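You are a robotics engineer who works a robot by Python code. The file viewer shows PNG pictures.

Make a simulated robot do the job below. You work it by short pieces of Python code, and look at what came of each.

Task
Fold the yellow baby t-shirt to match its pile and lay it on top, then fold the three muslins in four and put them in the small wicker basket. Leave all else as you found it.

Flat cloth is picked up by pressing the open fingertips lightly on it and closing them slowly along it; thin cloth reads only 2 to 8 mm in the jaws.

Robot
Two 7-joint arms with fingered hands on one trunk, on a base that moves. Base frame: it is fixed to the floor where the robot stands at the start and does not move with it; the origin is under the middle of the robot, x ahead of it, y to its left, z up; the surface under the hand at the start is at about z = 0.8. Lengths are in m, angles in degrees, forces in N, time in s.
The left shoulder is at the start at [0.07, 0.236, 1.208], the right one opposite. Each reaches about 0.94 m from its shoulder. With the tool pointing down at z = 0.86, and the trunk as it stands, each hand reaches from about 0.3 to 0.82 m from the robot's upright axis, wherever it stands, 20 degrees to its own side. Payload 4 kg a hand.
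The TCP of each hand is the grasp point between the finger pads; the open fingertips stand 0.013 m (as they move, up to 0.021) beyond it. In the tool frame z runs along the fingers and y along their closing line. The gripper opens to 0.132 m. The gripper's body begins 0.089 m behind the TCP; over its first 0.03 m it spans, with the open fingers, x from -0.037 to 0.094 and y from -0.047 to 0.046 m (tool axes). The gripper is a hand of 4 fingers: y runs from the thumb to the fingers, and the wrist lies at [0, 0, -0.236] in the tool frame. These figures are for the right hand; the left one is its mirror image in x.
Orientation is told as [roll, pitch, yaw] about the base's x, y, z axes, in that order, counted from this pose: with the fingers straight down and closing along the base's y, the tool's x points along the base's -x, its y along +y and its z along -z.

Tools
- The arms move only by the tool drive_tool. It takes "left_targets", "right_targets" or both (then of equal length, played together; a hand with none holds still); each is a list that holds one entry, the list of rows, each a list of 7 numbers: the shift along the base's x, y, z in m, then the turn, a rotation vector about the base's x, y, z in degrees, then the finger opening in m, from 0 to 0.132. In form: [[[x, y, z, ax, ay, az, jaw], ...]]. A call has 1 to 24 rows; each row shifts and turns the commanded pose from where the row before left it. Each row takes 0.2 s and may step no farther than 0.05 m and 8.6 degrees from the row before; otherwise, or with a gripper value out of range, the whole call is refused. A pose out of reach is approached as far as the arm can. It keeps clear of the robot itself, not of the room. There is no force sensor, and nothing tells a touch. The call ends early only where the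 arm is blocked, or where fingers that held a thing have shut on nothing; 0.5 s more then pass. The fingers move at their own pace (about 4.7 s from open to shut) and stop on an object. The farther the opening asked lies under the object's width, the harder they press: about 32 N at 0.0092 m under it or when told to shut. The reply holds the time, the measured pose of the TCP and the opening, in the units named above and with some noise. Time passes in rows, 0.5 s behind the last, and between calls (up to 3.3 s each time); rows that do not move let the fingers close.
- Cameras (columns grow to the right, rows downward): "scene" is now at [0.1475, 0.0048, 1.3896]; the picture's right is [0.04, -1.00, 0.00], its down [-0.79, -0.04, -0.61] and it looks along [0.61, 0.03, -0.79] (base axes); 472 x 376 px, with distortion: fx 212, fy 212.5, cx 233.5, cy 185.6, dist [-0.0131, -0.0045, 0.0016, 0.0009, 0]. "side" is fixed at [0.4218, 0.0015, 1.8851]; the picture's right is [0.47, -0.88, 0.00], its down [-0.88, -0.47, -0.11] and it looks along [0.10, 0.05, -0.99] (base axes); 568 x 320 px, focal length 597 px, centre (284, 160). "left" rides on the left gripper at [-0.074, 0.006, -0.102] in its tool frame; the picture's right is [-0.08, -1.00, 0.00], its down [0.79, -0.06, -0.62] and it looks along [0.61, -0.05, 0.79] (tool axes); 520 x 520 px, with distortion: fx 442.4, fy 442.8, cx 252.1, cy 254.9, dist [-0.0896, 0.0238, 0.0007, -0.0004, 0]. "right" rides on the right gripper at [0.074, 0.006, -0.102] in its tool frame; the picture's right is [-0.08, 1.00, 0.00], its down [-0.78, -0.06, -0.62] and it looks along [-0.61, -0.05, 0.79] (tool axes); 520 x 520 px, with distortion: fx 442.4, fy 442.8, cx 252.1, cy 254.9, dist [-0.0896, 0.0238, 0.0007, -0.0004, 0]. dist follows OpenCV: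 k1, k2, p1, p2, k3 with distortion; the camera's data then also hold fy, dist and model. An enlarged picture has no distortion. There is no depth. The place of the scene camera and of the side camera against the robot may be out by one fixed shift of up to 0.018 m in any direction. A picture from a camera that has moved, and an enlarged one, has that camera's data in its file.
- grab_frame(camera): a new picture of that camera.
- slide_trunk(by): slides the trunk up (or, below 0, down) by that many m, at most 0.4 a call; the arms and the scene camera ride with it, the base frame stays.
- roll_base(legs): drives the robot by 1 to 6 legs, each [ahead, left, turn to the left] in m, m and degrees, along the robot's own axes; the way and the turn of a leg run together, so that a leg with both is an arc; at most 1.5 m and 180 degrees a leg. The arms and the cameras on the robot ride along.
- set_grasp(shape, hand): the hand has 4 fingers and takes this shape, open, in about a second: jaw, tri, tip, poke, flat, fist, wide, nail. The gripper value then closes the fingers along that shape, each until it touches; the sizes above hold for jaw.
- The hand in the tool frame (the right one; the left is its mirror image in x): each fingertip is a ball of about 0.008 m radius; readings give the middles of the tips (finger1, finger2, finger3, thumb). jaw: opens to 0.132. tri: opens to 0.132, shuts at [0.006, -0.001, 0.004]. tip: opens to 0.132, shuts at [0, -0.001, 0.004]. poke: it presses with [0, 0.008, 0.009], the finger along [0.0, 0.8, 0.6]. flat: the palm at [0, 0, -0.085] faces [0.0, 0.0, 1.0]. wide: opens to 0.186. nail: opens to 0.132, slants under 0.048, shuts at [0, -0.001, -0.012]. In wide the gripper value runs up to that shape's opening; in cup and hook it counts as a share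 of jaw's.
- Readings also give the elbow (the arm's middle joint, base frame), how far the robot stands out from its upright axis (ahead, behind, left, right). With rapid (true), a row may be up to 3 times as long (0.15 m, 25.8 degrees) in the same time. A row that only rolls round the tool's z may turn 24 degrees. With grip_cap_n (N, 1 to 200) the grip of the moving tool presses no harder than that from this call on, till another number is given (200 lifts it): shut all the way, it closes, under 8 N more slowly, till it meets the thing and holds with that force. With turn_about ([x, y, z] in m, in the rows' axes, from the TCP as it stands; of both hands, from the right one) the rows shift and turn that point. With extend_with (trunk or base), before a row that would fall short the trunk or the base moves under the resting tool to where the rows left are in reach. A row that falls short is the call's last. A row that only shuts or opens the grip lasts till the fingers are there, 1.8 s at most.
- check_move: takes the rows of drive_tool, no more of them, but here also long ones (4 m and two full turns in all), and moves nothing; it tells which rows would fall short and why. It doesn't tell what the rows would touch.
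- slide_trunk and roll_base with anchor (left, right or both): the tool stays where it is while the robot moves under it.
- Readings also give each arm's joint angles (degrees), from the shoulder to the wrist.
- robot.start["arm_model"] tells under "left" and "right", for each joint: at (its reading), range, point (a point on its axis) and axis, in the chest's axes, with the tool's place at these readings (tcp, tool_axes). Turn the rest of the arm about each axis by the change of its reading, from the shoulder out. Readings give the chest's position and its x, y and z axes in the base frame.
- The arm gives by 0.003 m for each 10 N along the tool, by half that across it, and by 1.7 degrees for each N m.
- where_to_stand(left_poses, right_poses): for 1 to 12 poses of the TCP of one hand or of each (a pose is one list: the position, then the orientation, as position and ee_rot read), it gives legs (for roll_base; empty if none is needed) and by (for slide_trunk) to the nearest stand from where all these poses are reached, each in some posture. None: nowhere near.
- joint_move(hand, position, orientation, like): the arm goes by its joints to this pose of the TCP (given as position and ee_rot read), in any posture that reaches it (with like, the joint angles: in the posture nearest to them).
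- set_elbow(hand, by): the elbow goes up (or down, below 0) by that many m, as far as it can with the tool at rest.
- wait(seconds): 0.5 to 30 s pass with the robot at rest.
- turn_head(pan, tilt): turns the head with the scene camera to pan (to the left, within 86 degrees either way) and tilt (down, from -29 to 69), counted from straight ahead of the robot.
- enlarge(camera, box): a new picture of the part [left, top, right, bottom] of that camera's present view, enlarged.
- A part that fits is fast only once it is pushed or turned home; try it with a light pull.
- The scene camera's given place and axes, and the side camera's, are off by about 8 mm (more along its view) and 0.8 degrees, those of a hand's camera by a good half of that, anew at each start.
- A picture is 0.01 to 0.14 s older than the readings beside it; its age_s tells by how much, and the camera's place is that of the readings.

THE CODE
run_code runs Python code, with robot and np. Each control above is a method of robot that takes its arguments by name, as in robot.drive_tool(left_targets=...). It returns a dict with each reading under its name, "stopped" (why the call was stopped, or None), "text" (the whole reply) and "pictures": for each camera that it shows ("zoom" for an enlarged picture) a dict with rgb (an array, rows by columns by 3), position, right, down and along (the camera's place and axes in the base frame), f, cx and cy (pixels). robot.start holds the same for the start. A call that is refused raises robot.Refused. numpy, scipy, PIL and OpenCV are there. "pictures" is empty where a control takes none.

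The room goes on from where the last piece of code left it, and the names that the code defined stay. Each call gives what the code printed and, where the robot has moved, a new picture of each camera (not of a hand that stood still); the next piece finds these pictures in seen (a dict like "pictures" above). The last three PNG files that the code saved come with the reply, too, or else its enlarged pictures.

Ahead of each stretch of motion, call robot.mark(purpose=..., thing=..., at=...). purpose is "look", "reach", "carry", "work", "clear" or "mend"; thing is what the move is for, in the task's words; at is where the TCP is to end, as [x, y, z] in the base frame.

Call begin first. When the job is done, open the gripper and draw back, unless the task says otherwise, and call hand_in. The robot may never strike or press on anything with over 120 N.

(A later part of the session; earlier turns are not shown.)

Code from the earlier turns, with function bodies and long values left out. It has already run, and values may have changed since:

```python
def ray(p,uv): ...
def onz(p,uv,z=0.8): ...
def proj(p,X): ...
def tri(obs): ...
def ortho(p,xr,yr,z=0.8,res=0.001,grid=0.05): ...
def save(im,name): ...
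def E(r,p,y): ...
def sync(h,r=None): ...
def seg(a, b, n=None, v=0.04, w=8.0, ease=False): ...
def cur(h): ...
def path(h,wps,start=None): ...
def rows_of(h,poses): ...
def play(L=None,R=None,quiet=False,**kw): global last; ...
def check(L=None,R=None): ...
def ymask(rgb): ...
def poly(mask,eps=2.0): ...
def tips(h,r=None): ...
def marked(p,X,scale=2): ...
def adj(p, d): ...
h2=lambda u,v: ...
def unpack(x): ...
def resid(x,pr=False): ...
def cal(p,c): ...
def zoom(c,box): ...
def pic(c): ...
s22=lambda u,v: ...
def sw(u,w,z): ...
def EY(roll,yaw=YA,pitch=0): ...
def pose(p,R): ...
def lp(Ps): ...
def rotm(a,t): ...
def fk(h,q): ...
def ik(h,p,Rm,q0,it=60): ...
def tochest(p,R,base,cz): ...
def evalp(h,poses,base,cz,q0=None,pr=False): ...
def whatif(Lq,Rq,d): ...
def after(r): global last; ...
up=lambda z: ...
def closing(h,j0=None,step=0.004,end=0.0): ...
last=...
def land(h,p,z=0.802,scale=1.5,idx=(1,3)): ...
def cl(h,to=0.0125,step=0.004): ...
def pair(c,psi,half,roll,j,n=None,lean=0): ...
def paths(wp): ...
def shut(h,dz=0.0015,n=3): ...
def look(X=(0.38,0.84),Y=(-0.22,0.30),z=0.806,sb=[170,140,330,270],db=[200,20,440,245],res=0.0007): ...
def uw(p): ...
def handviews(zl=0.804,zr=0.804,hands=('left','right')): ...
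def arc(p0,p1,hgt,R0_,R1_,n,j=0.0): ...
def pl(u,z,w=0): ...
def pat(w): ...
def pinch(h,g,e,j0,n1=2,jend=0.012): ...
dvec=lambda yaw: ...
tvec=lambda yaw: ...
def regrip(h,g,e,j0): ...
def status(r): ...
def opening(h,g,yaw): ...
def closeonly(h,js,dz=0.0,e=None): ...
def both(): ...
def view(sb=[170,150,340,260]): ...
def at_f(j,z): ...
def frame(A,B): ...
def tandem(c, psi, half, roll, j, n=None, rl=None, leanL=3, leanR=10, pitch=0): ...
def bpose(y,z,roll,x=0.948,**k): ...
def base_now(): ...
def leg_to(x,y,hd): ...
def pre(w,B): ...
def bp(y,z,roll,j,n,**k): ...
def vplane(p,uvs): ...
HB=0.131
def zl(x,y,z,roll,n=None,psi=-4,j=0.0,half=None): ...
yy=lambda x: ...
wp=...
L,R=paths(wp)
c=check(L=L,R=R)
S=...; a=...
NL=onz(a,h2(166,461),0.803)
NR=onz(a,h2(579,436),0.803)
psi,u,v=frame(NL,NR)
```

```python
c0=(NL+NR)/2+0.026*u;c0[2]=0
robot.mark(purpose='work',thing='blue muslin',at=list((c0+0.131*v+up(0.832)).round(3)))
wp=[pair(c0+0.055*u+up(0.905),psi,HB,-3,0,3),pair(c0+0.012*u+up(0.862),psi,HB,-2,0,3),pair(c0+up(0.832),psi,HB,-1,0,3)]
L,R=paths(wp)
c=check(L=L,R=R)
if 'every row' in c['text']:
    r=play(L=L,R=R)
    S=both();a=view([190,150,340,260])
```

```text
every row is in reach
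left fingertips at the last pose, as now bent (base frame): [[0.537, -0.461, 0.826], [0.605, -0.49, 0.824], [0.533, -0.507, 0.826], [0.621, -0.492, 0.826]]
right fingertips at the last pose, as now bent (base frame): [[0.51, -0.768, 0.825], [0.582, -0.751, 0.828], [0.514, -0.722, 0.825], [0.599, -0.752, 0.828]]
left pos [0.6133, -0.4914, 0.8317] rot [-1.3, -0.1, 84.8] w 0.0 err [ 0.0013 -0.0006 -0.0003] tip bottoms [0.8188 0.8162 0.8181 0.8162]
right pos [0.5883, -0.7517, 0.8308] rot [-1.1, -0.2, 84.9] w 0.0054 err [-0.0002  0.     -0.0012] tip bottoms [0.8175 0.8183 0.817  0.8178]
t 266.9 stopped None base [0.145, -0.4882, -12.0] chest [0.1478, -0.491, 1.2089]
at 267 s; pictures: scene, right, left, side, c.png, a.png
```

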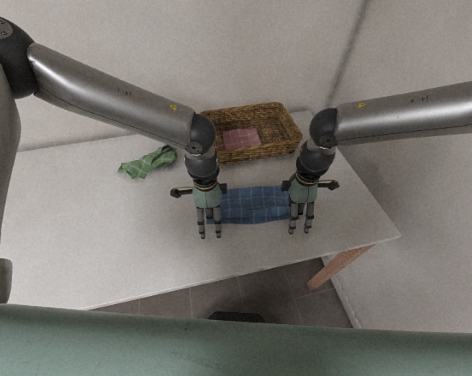

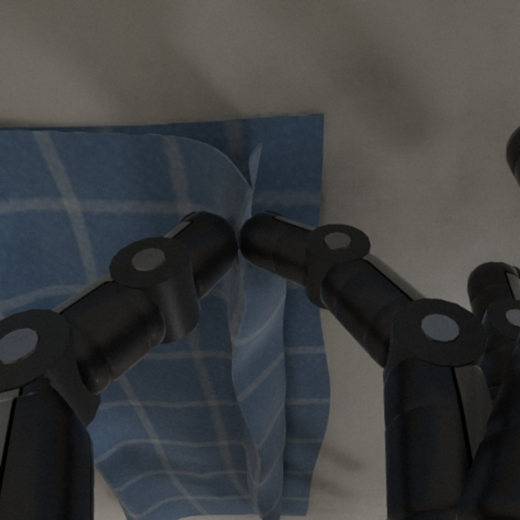

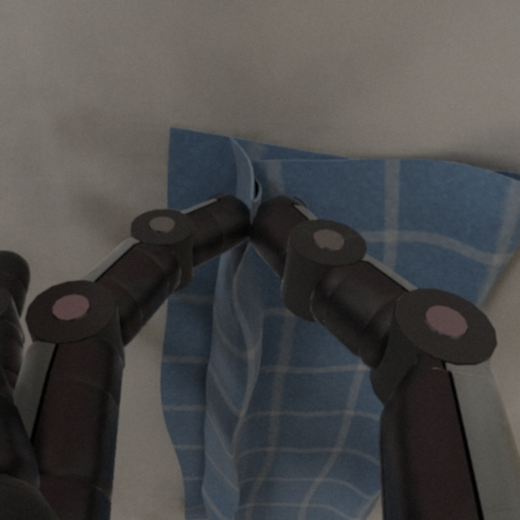

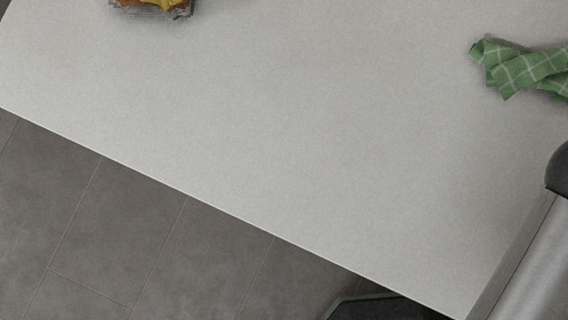

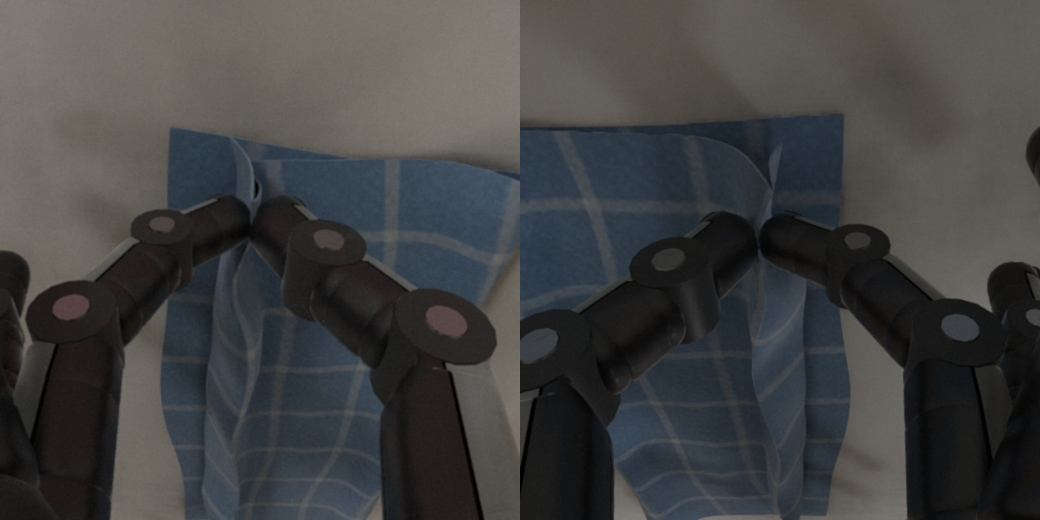

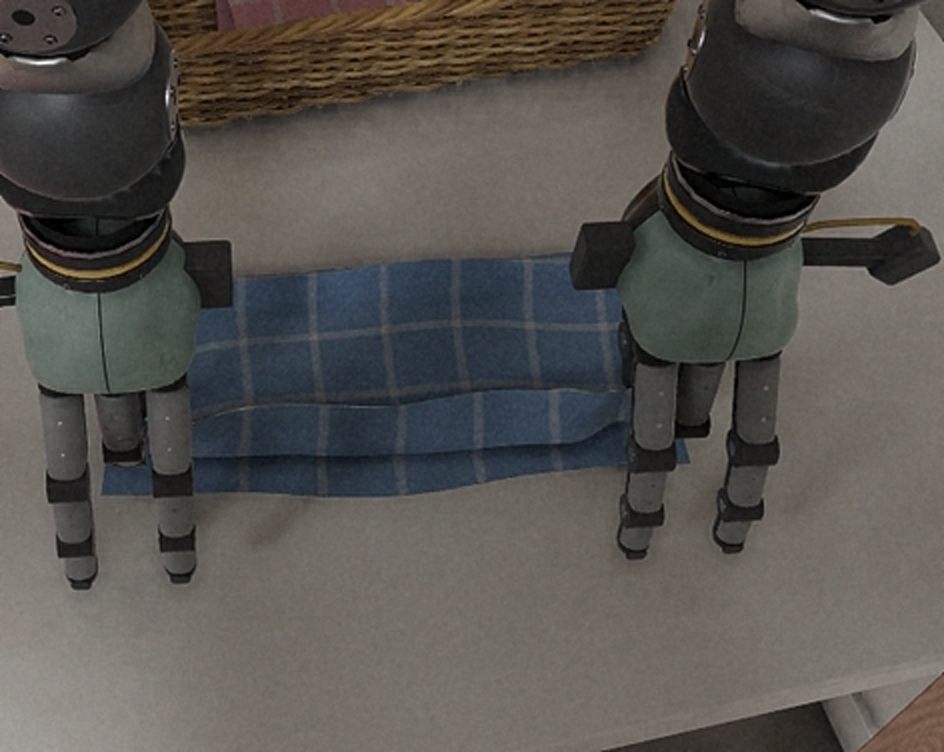

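```python
def onplane(p,uv,P0,n):
    o,d=ray(p,uv);return o+d*((np.array(P0)-o)@n)/(d@n)
cl=onz(S['left'],(171,127),0.803);cr=onz(S['right'],(324,114),0.803);print(cl,cr,np.linalg.norm(cl-cr),frame(cl,cr)[0])
pl=np.array(last['left_position']);pr=np.array(last['right_position'])
print('rel L',(cl-pl)@u,(cl-pl)@v,'rel R',(cr-pr)@u,(cr-pr)@v)
for off in(0.016,0.02,0.024):
    fl=onplane(S['left'],(232,137),pl+off*v,v);fr=onplane(S['right'],(261,145),pr-off*v,v)
    print(off,fl.round(4),(fl-pl)@u,fr.round(4),(fr-pr)@u)
print(tips('left').round(4),tips('right').round(4))
```

```text
[ 0.5901 -0.4672  0.803 ] [ 0.5591 -0.7747  0.803 ] 0.30899899297720007 -5.751504842627943
rel L -0.02527327621451067 0.02197352390920284 rel R -0.026981922386599935 -0.02551521406760142
0.016 [ 0.608  -0.4749  0.7937] -0.006813385613589687 [ 0.5793 -0.767   0.8011] -0.0075780672359767815
0.02 [ 0.6083 -0.4709  0.8031] -0.0068562225776839 [ 0.5787 -0.7709  0.81  ] -0.007809052347257486
0.024 [ 0.6086 -0.4669  0.8125] -0.006899059541778216 [ 0.5781 -0.7749  0.8189] -0.0080400374585382
[[ 0.5379 -0.4614  0.8268]
 [ 0.6051 -0.4908  0.8242]
 [ 0.5343 -0.507   0.8261]
 [ 0.6207 -0.4916  0.8262]] [[ 0.5097 -0.7684  0.8255]
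 [ 0.5814 -0.7509  0.8263]
 [ 0.5133 -0.7227  0.825 ]
 [ 0.5978 -0.7526  0.8278]]
at 267 s; pictures: none, as the robot has not moved
```

```python
c1=c0-0.006*u-0.001*v
robot.mark(purpose='work',thing='blue muslin',at=list((c1+0.131*v+up(0.8145)).round(3)))
wp=[pair(c1+up(0.823),psi-0.3,HB,-1,0,1),pair(c1+up(0.8145),psi-0.3,HB,-1,0,2),pair(c1-0.001*u+up(0.8138),psi-0.3,HB,-1,0.012,1),pair(c1-0.0028*u+up(0.8138),psi-0.3,HB,-1,0.016,1),pair(c1-0.0046*u+up(0.8138),psi-0.3,HB,-1,0.020,1)]
L,R=paths(wp)
r=play(L=L,R=R)
S=both();a=view([190,150,340,260])
```

```text
left pos [0.6026, -0.4914, 0.8136] rot [-1.0, -0.1, 84.4] w 0.0228 err [ 0.0005 -0.0005 -0.0002] tip bottoms [0.8133 0.8016 0.8153 0.8017]
right pos [0.5774, -0.751, 0.8132] rot [-1.1, -0.2, 84.4] w 0.0224 err [ 0.0002  0.0007 -0.0006] tip bottoms [0.8148 0.7993 0.8157 0.8002]
t 268.5 stopped None base [0.145, -0.4882, -12.0] chest [0.1477, -0.491, 1.2088]
at 269 s; pictures: scene, right, left, side, c.png, a.png
```

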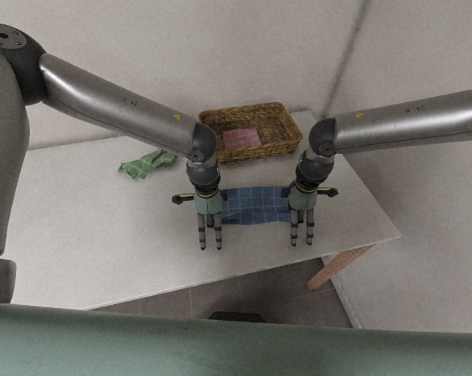

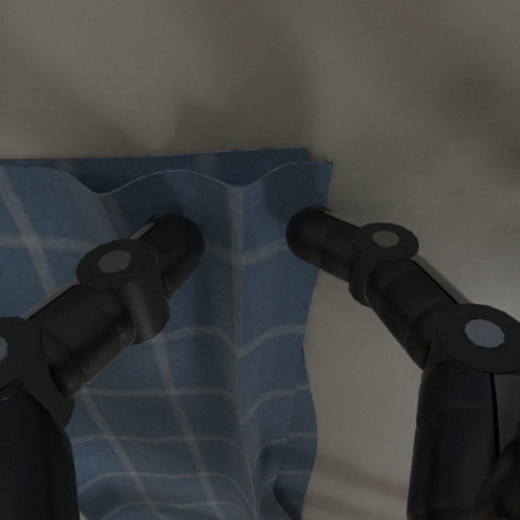

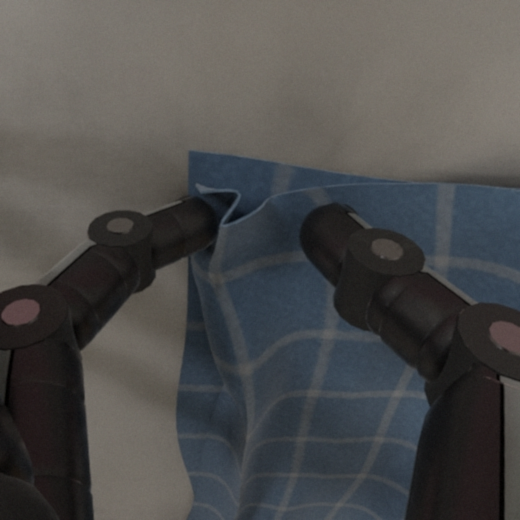

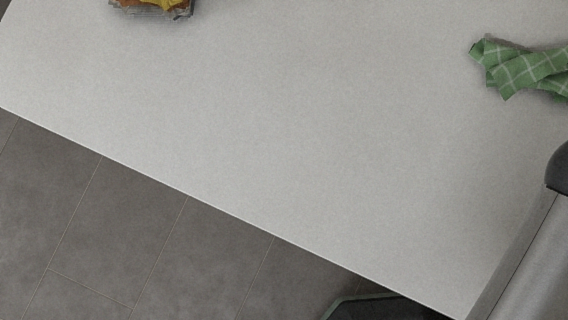

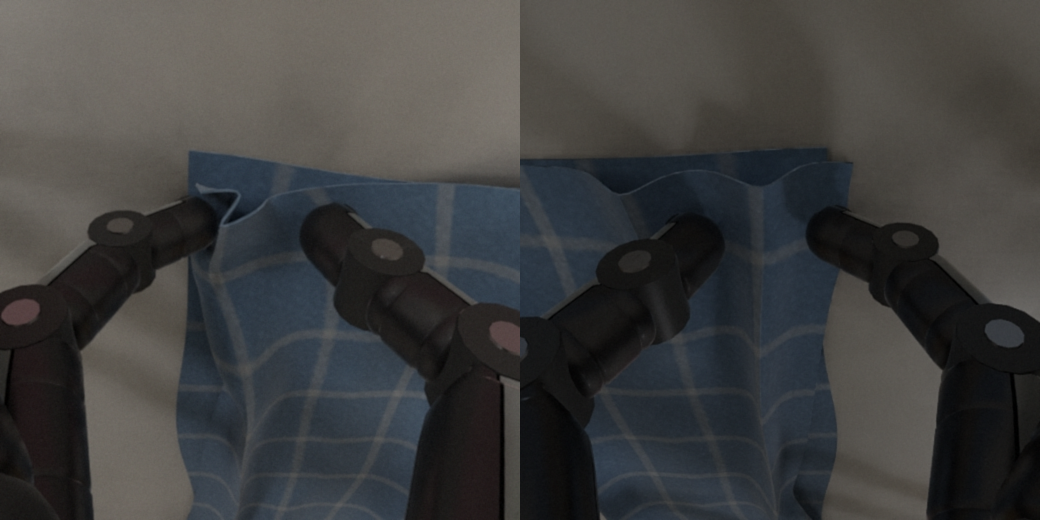

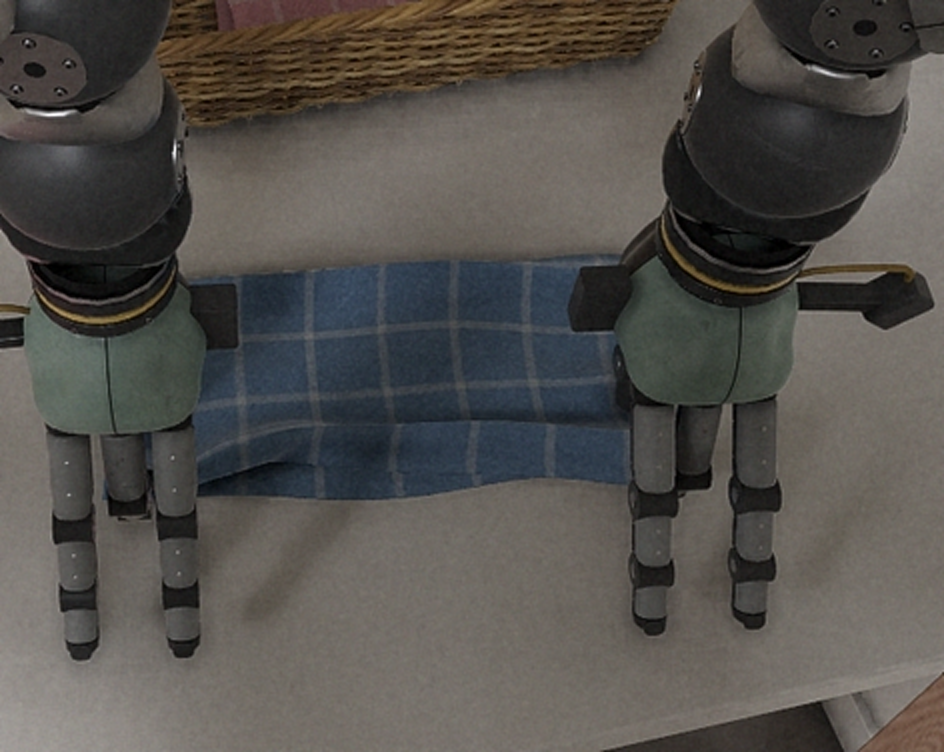

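```python
pL,RL,_=cur('left');pR,RR,_=cur('right')
robot.mark(purpose='clear',thing='blue muslin',at=list((pL-0.016*u+up(0.04)).round(3)))
ya=90+psi-0.3
L=[(pL-(j-0.022)/2*u+up(0.0012),EY(1.0,ya),j) for j in(0.028,0.036,0.044,0.052)]
L+=path('left',[(pL-0.015*u+up(0.008),EY(1,ya),0.052,1),(pL-0.015*u+up(0.05),EY(0,ya),0.052,2)],start=L[-1])
R=[(pR+0.001*u+up(0.001),RR,0.024),(pR+0.002*u+up(0.004),RR,0.028),(pR+0.002*u+up(0.010),RR,0.032)]
R+=path('right',[(pR+up(0.05),EY(0,ya),0.04,4)],start=R[-1])
r=play(L=L,R=R)
S=both();a=view([190,150,340,260])
```

```text
left pos [0.5876, -0.4902, 0.8641] rot [0.1, 0.1, 84.5] w 0.0513 err [ 0.0005 -0.0007  0.0003] tip bottoms [0.8656 0.8509 0.8684 0.8494]
right pos [0.5771, -0.7522, 0.8637] rot [0.0, 0.0, 84.4] w 0.0401 err [-0.0001 -0.0005 -0.0001] tip bottoms [0.8671 0.8507 0.8674 0.8497]
t 270.6 stopped None base [0.145, -0.4882, -12.0] chest [0.1474, -0.4909, 1.209]
at 271 s; pictures: scene, right, left, side, c.png, a.png
```

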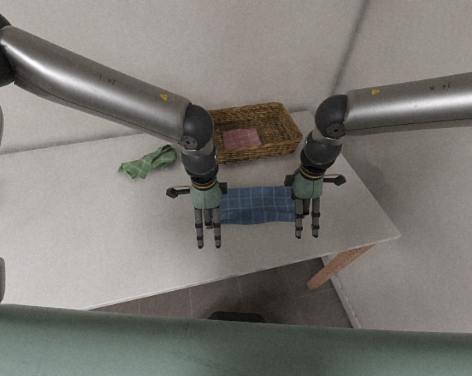

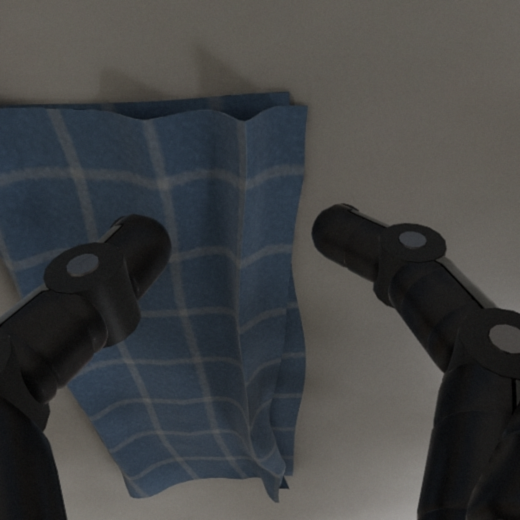

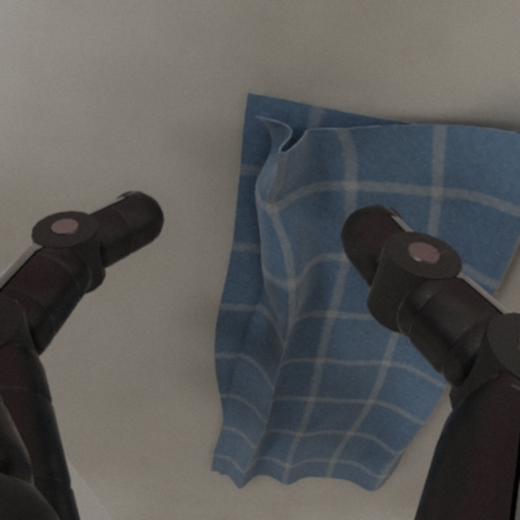

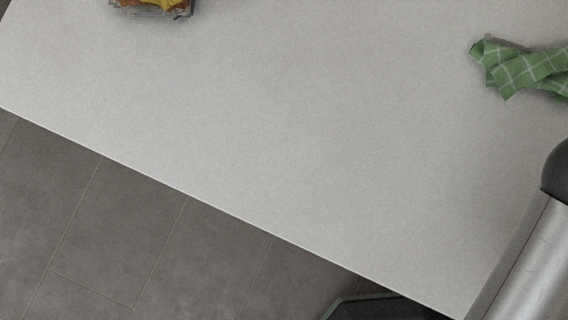

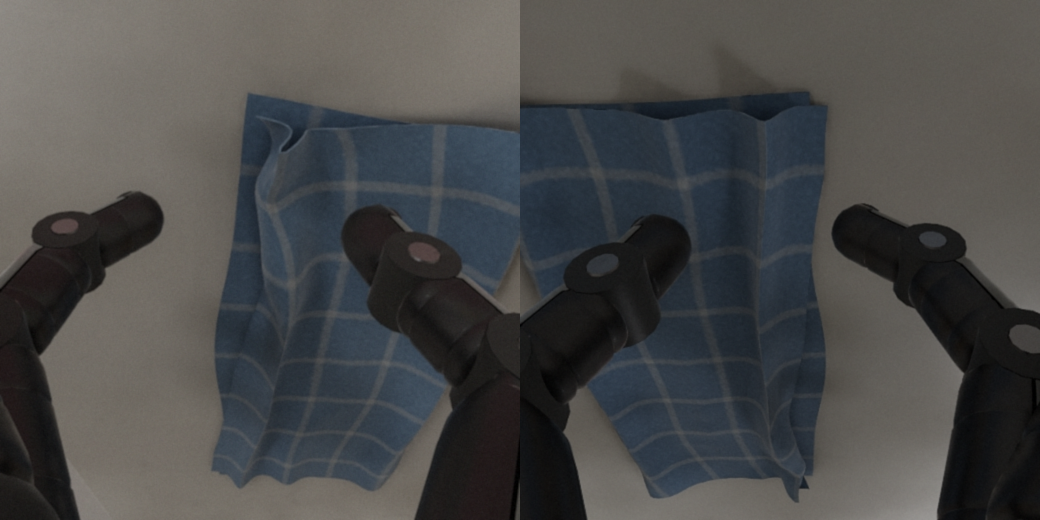

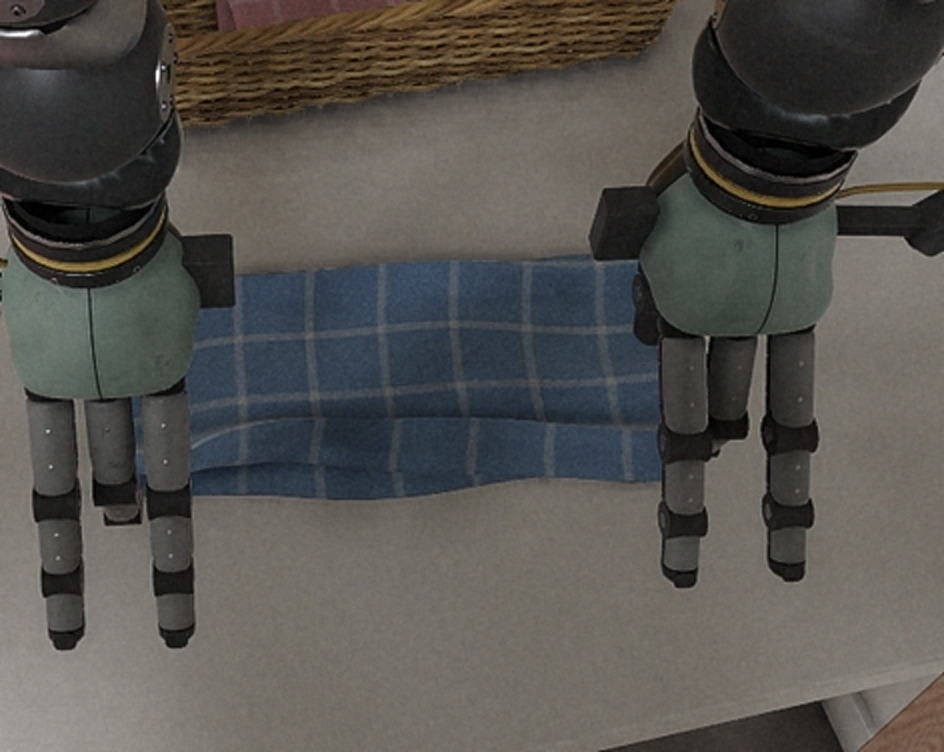

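```python
zL=zoom('left',[180,60,400,400]);zR=zoom('right',[200,380,340,520])
save(zL['rgb'],'a.png');save(zR['rgb'],'b.png')
X,e=tri([(S['left'],(257,117)),(S['right'],(277,502))]);print(X,e)
print(onz(S['left'],(248,94),0.803),onz(S['right'],(289,487),0.803),onz(S['right'],(289,92),0.803),onz(S['right'],(308,106),0.806))
save(np.hstack([ortho(S[h],(0.52,0.78),(-0.82,-0.42),z=0.806,res=0.0007) for h in('left','right')]),'c.png')
```

```text
[ 0.5962 -0.4706  0.819 ] [0.006469962016807559, 0.006469962016807544]
[ 0.5866 -0.4672  0.803 ] [ 0.5937 -0.4589  0.803 ] [ 0.5554 -0.7723  0.803 ] [ 0.5494 -0.767   0.806 ]
at 271 s; pictures: a.png, b.png, c.png
```

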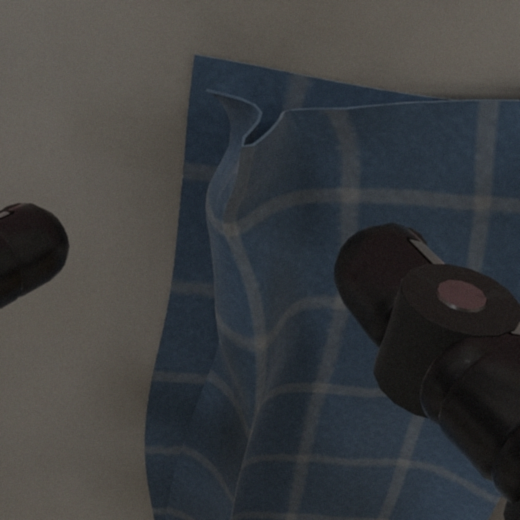

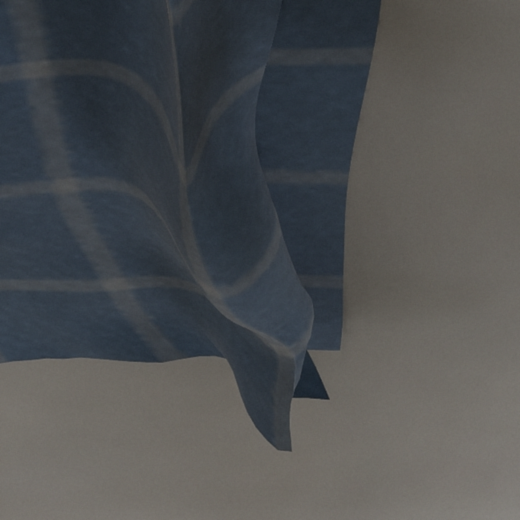

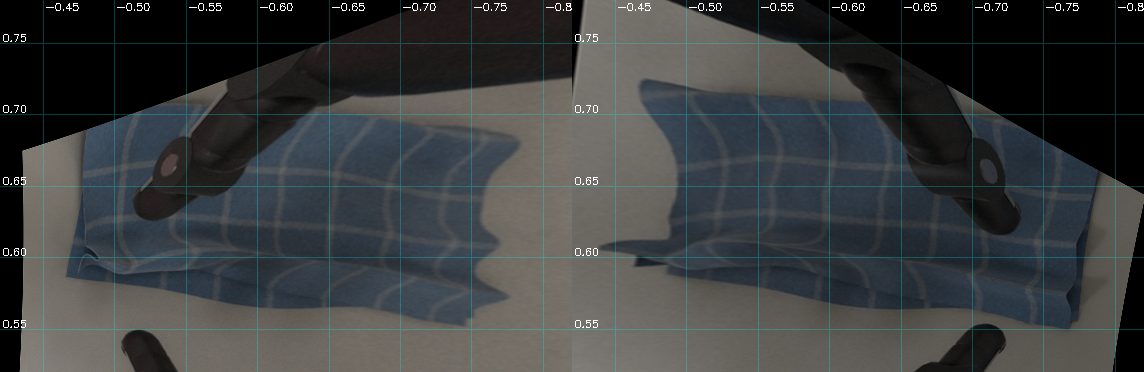

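```python
cl=onz(S['left'],(248,94),0.803);cl[2]=0
g=cl-0.022*v+(0.001+0.023)*u
e=EY(-0.6,ya)
robot.mark(purpose='work',thing='blue muslin',at=list((g+up(0.8135)).round(3)))
L=path('left',[(g+up(0.835),e,0.030,3),(g+up(0.820),e,0.028,1),(g+up(0.8135),e,0.028,2)])
L+=[(g+0.0013*k*u+up(0.8133),e,0.028+0.004*k) for k in range(1,6)]
r=play(L=L)
S=both()
```

```text
left pos [0.6169, -0.4922, 0.8145] rot [-0.5, 0.1, 84.5] w 0.0513 err [ 0.0019 -0.0004  0.0012] tip bottoms [0.8172 0.8001 0.8153 0.8004]
right pos [0.5772, -0.7517, 0.8626] rot [0.0, 0.1, 84.4] w 0.0401 err [ 0.     -0.     -0.0012] tip bottoms [0.866  0.8496 0.8663 0.8486]
t 273.2 stopped None base [0.145, -0.4882, -12.0] chest [0.1475, -0.4911, 1.2091]
at 273 s; pictures: scene, left, side, c.png
```

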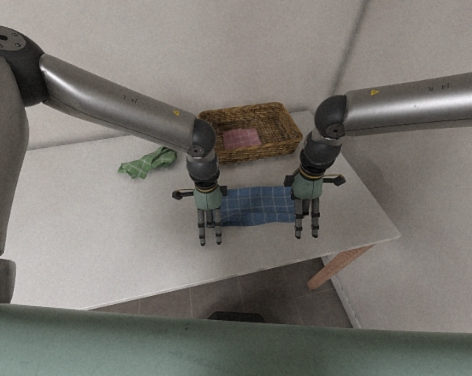

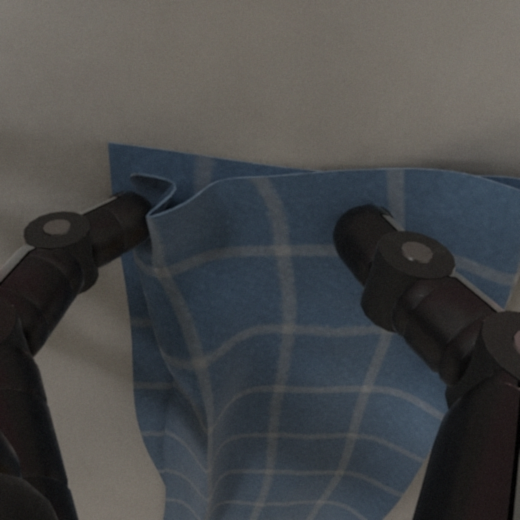

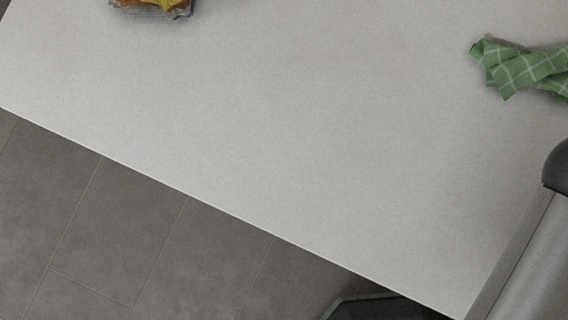

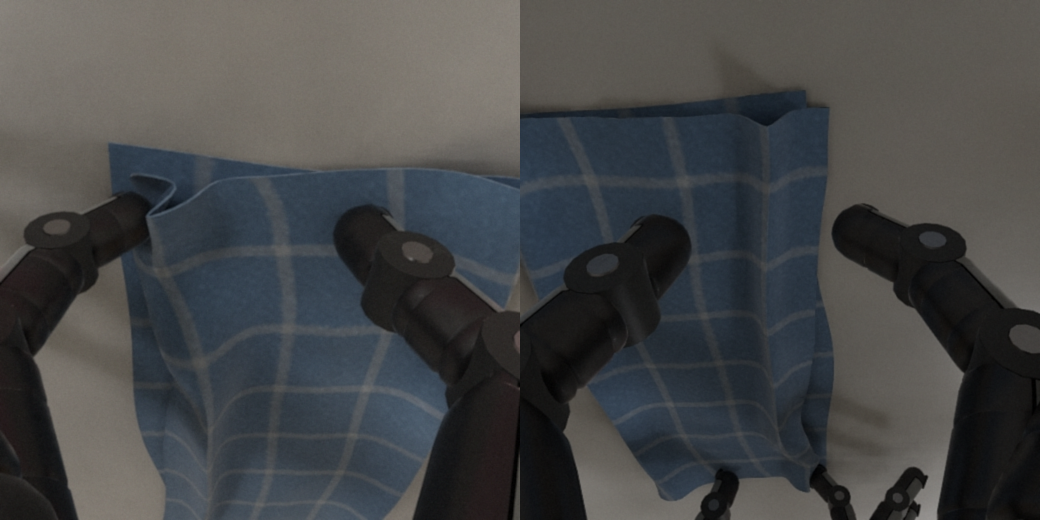

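```python
cm=np.array([0.634,-0.623,0]);ps2=-5.5
pL,RL,jl=cur('left');pR,RR,jr=cur('right')
hov=tandem(cm+up(0.85),ps2,0.051,-1.5,0.04,rl=-1.0,leanL=4,leanR=12)
L=path('left',[(pL+up(0.02)-0.002*u,RL,0.05,1),(np.array([0.665,-0.52,0.885]),EY(0,42,2),0.044,5),(hov[0][0],hov[0][1],0.04,6)])
R=path('right',[(pR+up(0.008),EY(0,78),0.04,1),(np.array([0.565,-0.715,0.885]),EY(0,37,-6),0.04,5),(hov[1][0],hov[1][1],0.04,6)])
print(len(L),len(R))
c=check(L=L,R=R)
b=base_now()
evalp('right',[(w[0],w[1]) for w in R[::3]+R[-1:]],b,1.208,pr=True);evalp('left',[(w[0],w[1]) for w in L[::3]+L[-1:]],b,1.208,pr=True)
```

```text
13 13
every row is in reach
left fingertips at the last pose, as now bent (base frame): [[0.719, -0.529, 0.858], [0.688, -0.592, 0.844], [0.673, -0.526, 0.859], [0.682, -0.661, 0.846]]
right fingertips at the last pose, as now bent (base frame): [[0.568, -0.513, 0.853], [0.587, -0.591, 0.843], [0.613, -0.518, 0.863], [0.581, -0.648, 0.846]]
right [ 0.577 -0.752  0.872] err 0.000 [ 107.   34. -117.  112.  -69.    7.  -13.] elbow [ 0.41 -0.96  1.28]
right [ 0.571 -0.733  0.878] err 0.000 [ 107.   35. -115.  116.  -68.    5.   10.] elbow [ 0.41 -0.97  1.28]
right [ 0.565 -0.715  0.885] err 0.000 [ 107.   36. -113.  120.  -67.    2.   34.] elbow [ 0.41 -0.97  1.28]
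right [ 0.574 -0.667  0.867] err 0.000 [ 105.   26. -114.  120.  -66.   -5.   64.] elbow [ 0.45 -0.92  1.28]
right [ 0.583 -0.618  0.85 ] err 0.000 [ 104.   13. -116.  115.  -66.   -8.   94.] elbow [ 0.48 -0.85  1.28]
right [ 0.583 -0.618  0.85 ] err 0.000 [ 104.   13. -116.  115.  -66.   -8.   94.] elbow [ 0.48 -0.85  1.28]
left [ 0.613 -0.492  0.833] err 0.000 [ 101.   24. -116.  111.  -67.    1.    2.] elbow [ 0.6  -0.23  1.26]
left [ 0.639 -0.506  0.859] err 0.000 [ 104.   22. -115.  106.  -66.    8.  -23.] elbow [ 0.6  -0.24  1.28]
left [ 0.665 -0.52   0.885] err 0.000 [ 107.   20. -116.   99.  -67.   14.  -48.] elbow [ 0.59 -0.25  1.29]
left [ 0.675 -0.574  0.867] err 0.000 [ 103.   11. -116.   87.  -66.   17.  -73.] elbow [ 0.6  -0.31  1.28]
left [ 0.685 -0.628  0.85 ] err 0.000 [ 100.   -0. -117.   72.  -67.   22. -100.] elbow [ 0.59 -0.37  1.25]
left [ 0.685 -0.628  0.85 ] err 0.000 [ 100.   -0. -117.   72.  -67.   22. -100.] elbow [ 0.59 -0.37  1.25]
at 273 s; pictures: scene, side
```

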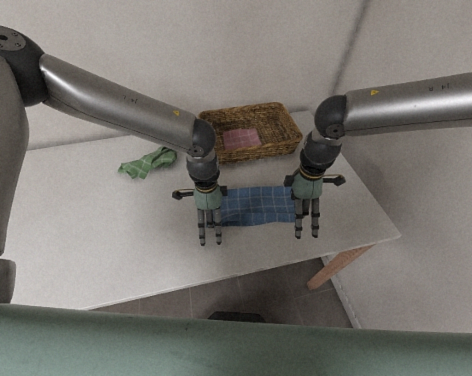

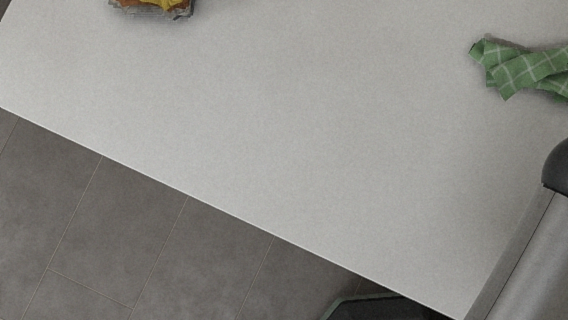

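```python
robot.mark(purpose='reach',thing='blue muslin',at=list(hov[0][0].round(3)))
r=play(L=L,R=R)
S=handviews(0.808,0.808)
save(np.hstack([ortho(S[h],(0.52,0.76),(-0.82,-0.42),z=0.807,res=0.0007) for h in('left','right')]),'b.png')
```

```text
left pos [0.6855, -0.628, 0.8492] rot [-1.3, 4.0, -5.6] w 0.0415 err [ 0.0007 -0.0001 -0.0008] tip bottoms [0.8489 0.8351 0.8527 0.8364]
right pos [0.5835, -0.6186, 0.8494] rot [-1.8, -11.9, -4.9] w 0.0401 err [ 0.0003 -0.0005 -0.0006] tip bottoms [0.8447 0.8356 0.8544 0.8363]
t 277.0 stopped None base [0.145, -0.4882, -12.0] chest [0.148, -0.4911, 1.2087]
at 277 s; pictures: scene, right, left, side, c.png, b.png
```

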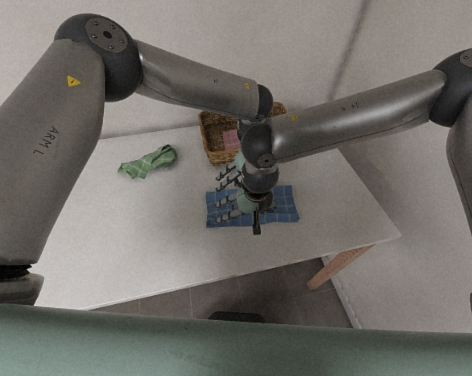

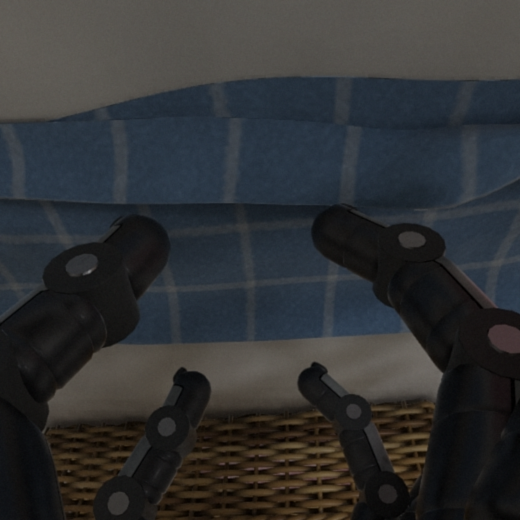

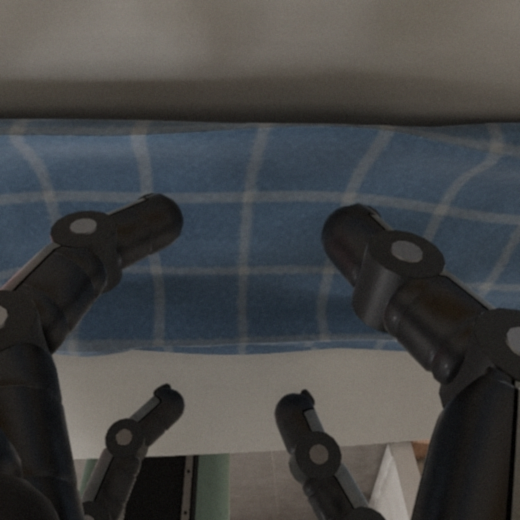

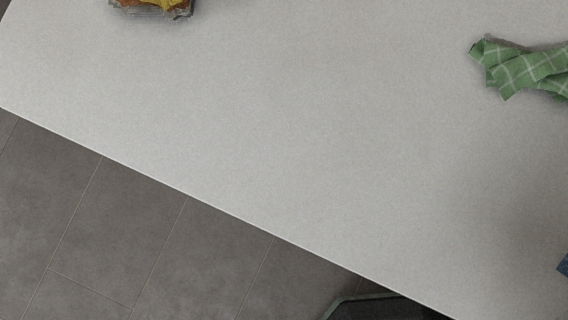

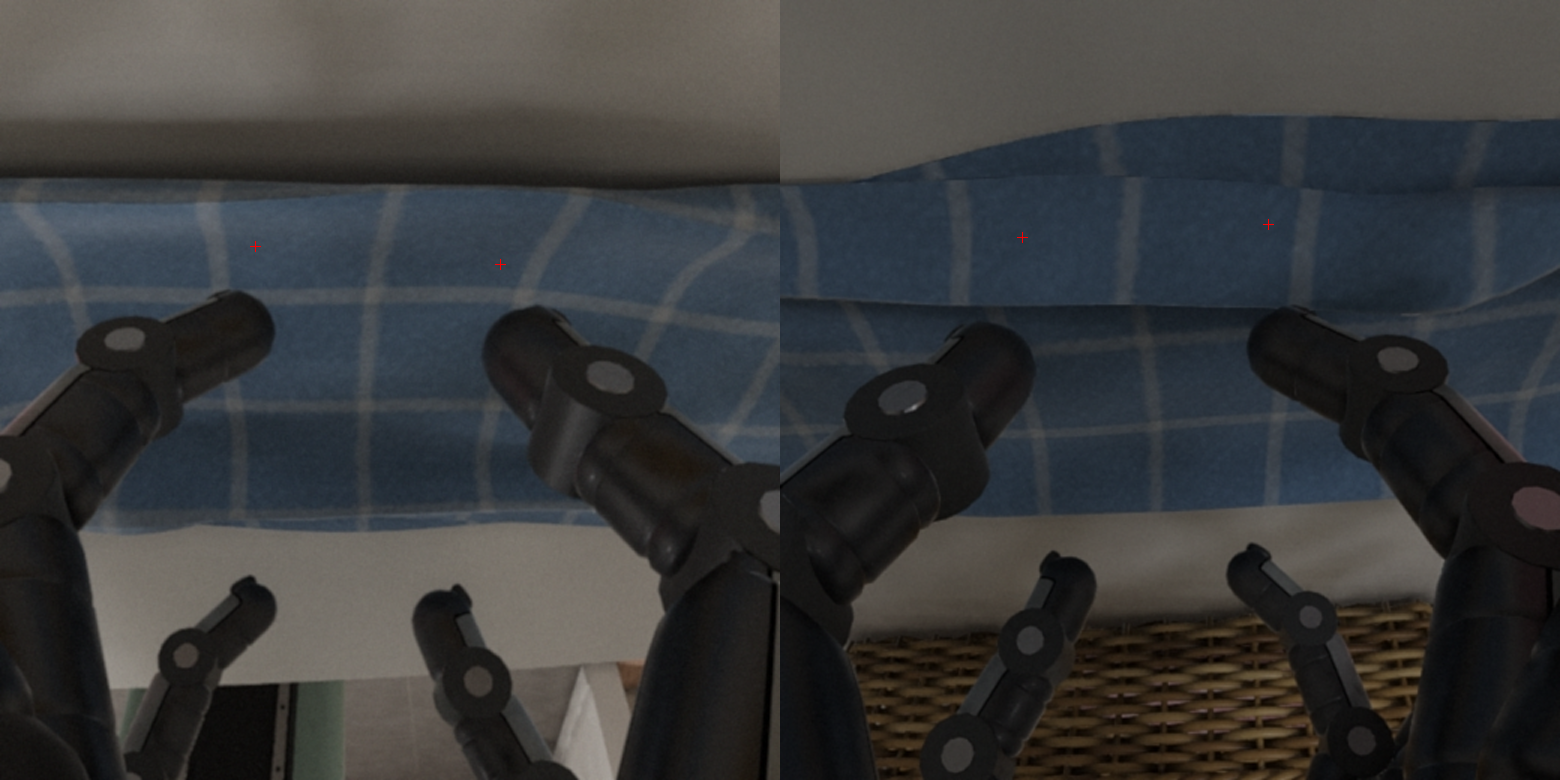

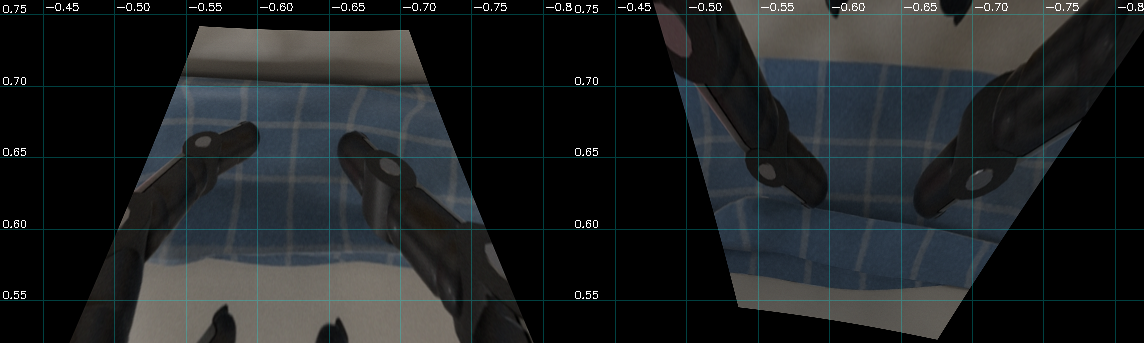

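```python
cm=np.array([0.637,-0.6238,0]);ps2=-5.5
G=tandem(cm+up(0.811),ps2,0.051,-1.5,0.04,rl=-1.0,leanL=4,leanR=12)
robot.mark(purpose='reach',thing='blue muslin',at=list(G[0][0].round(3)))
L=pinch('left',G[0][0],G[0][1],0.04,n1=3,jend=0.016);R=pinch('right',G[1][0],G[1][1],0.04,n1=3,jend=0.016)
r=play(L=L,R=R)
S=both();a=view([190,150,340,260])
```

```text
left pos [0.6889, -0.6288, 0.8111] rot [-1.1, 3.9, -5.5] w 0.0126 err [ 0.0011 -0.0001  0.0001] tip bottoms [0.7994 0.8016 0.8033 0.799 ]
right pos [0.5861, -0.6192, 0.8114] rot [-1.8, -11.9, -4.9] w 0.0122 err [-0.0001 -0.0003  0.0004] tip bottoms [0.797  0.8017 0.8084 0.7994]
t 280.7 stopped None base [0.145, -0.4882, -12.0] chest [0.1477, -0.4911, 1.2093]
at 281 s; pictures: scene, right, left, side, c.png, a.png
```

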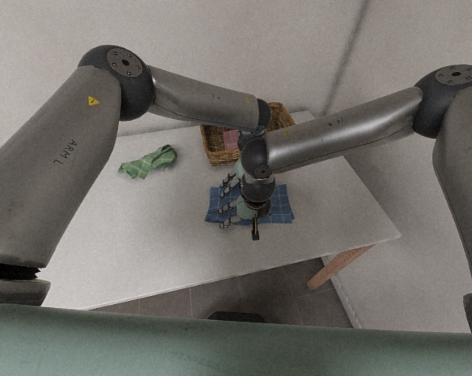

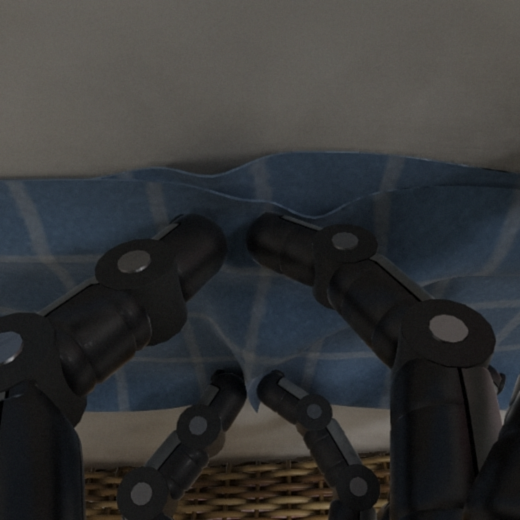

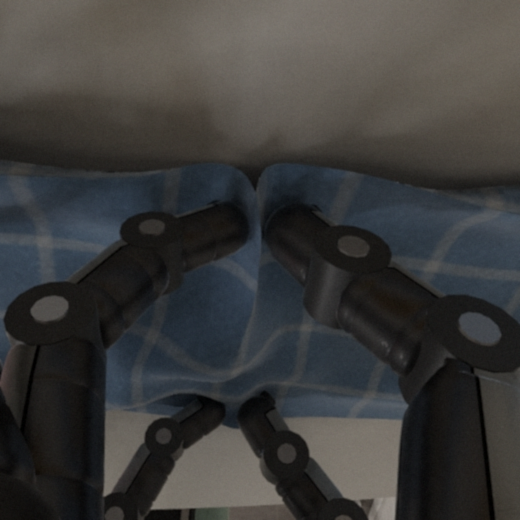

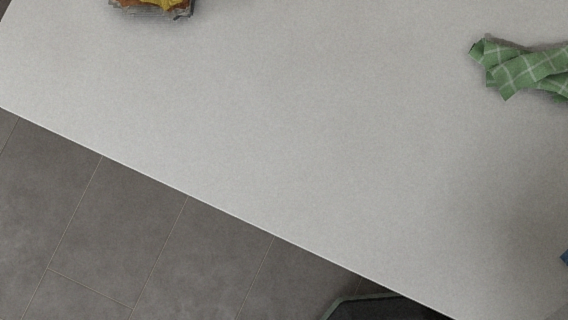

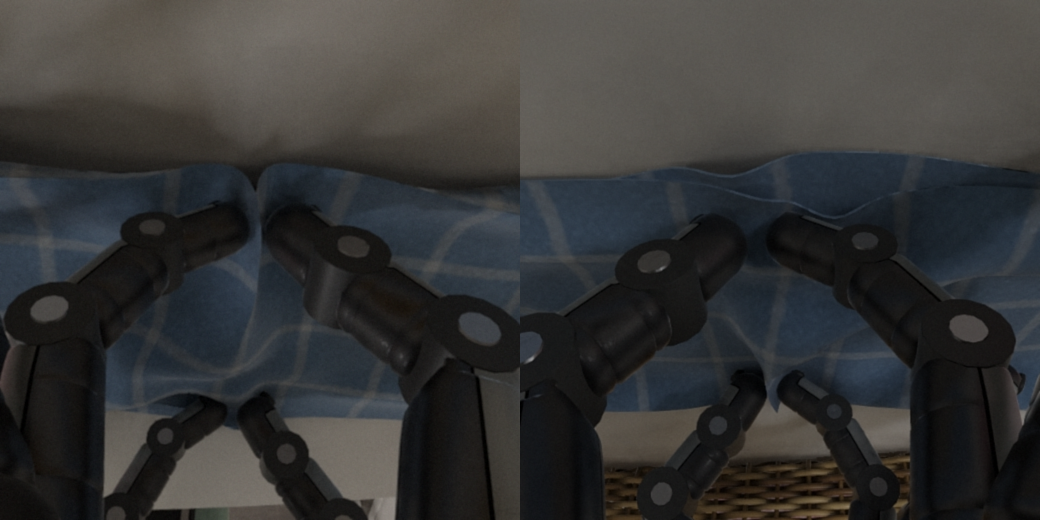

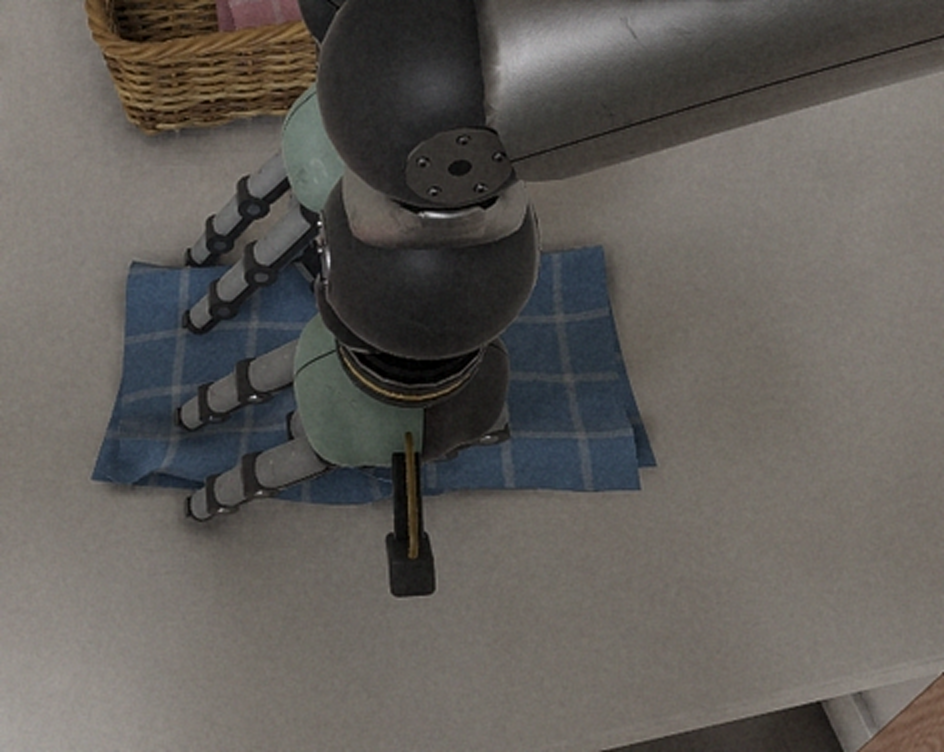

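```python
robot.mark(purpose='mend',thing='blue muslin',at=list(G[1][0].round(3)))
u2=tvec(ps2);v2=np.array([-u2[1],u2[0],0])
G2=tandem(cm+up(0.8105),ps2,0.051,-2.6,0.044,rl=0,leanL=4,leanR=10)
gR2=G2[1][0]+0.004*u2+0.002*v2;eR2=G2[1][1]
L=[(G[0][0]+up(0.0025),G2[0][1],0.0)]*2+path('left',[(G[0][0]+up(0.010),G2[0][1],0.0,2)],start=(G[0][0]+up(0.0025),G2[0][1],0.0))
R=path('right',[(G[1][0]+up(0.008),G[1][1],0.020,1),(gR2+up(0.014),eR2,0.034,1),(gR2+up(0.014),eR2,0.046,2),(gR2+up(0.005),eR2,0.046,1),(gR2,eR2,0.046,2)])+[(gR2,eR2,j) for j in(0.042,0.038,0.034,0.030)]
r=play(L=L,R=R)
S=both()
```

```text
left pos [0.6884, -0.6285, 0.821] rot [-0.1, 3.9, -5.4] w 0.0082 err [ 0.0006  0.0002 -0.    ] tip bottoms [0.8083 0.8098 0.8115 0.8097]
right pos [0.5904, -0.618, 0.8107] rot [-2.7, -9.8, -5.1] w 0.0204 err [-0.     -0.0007  0.0002] tip bottoms [0.7987 0.7997 0.8071 0.7996]
t 285.1 stopped None base [0.145, -0.4882, -12.0] chest [0.1479, -0.4913, 1.2092]
at 285 s; pictures: scene, right, left, side, c.png
```

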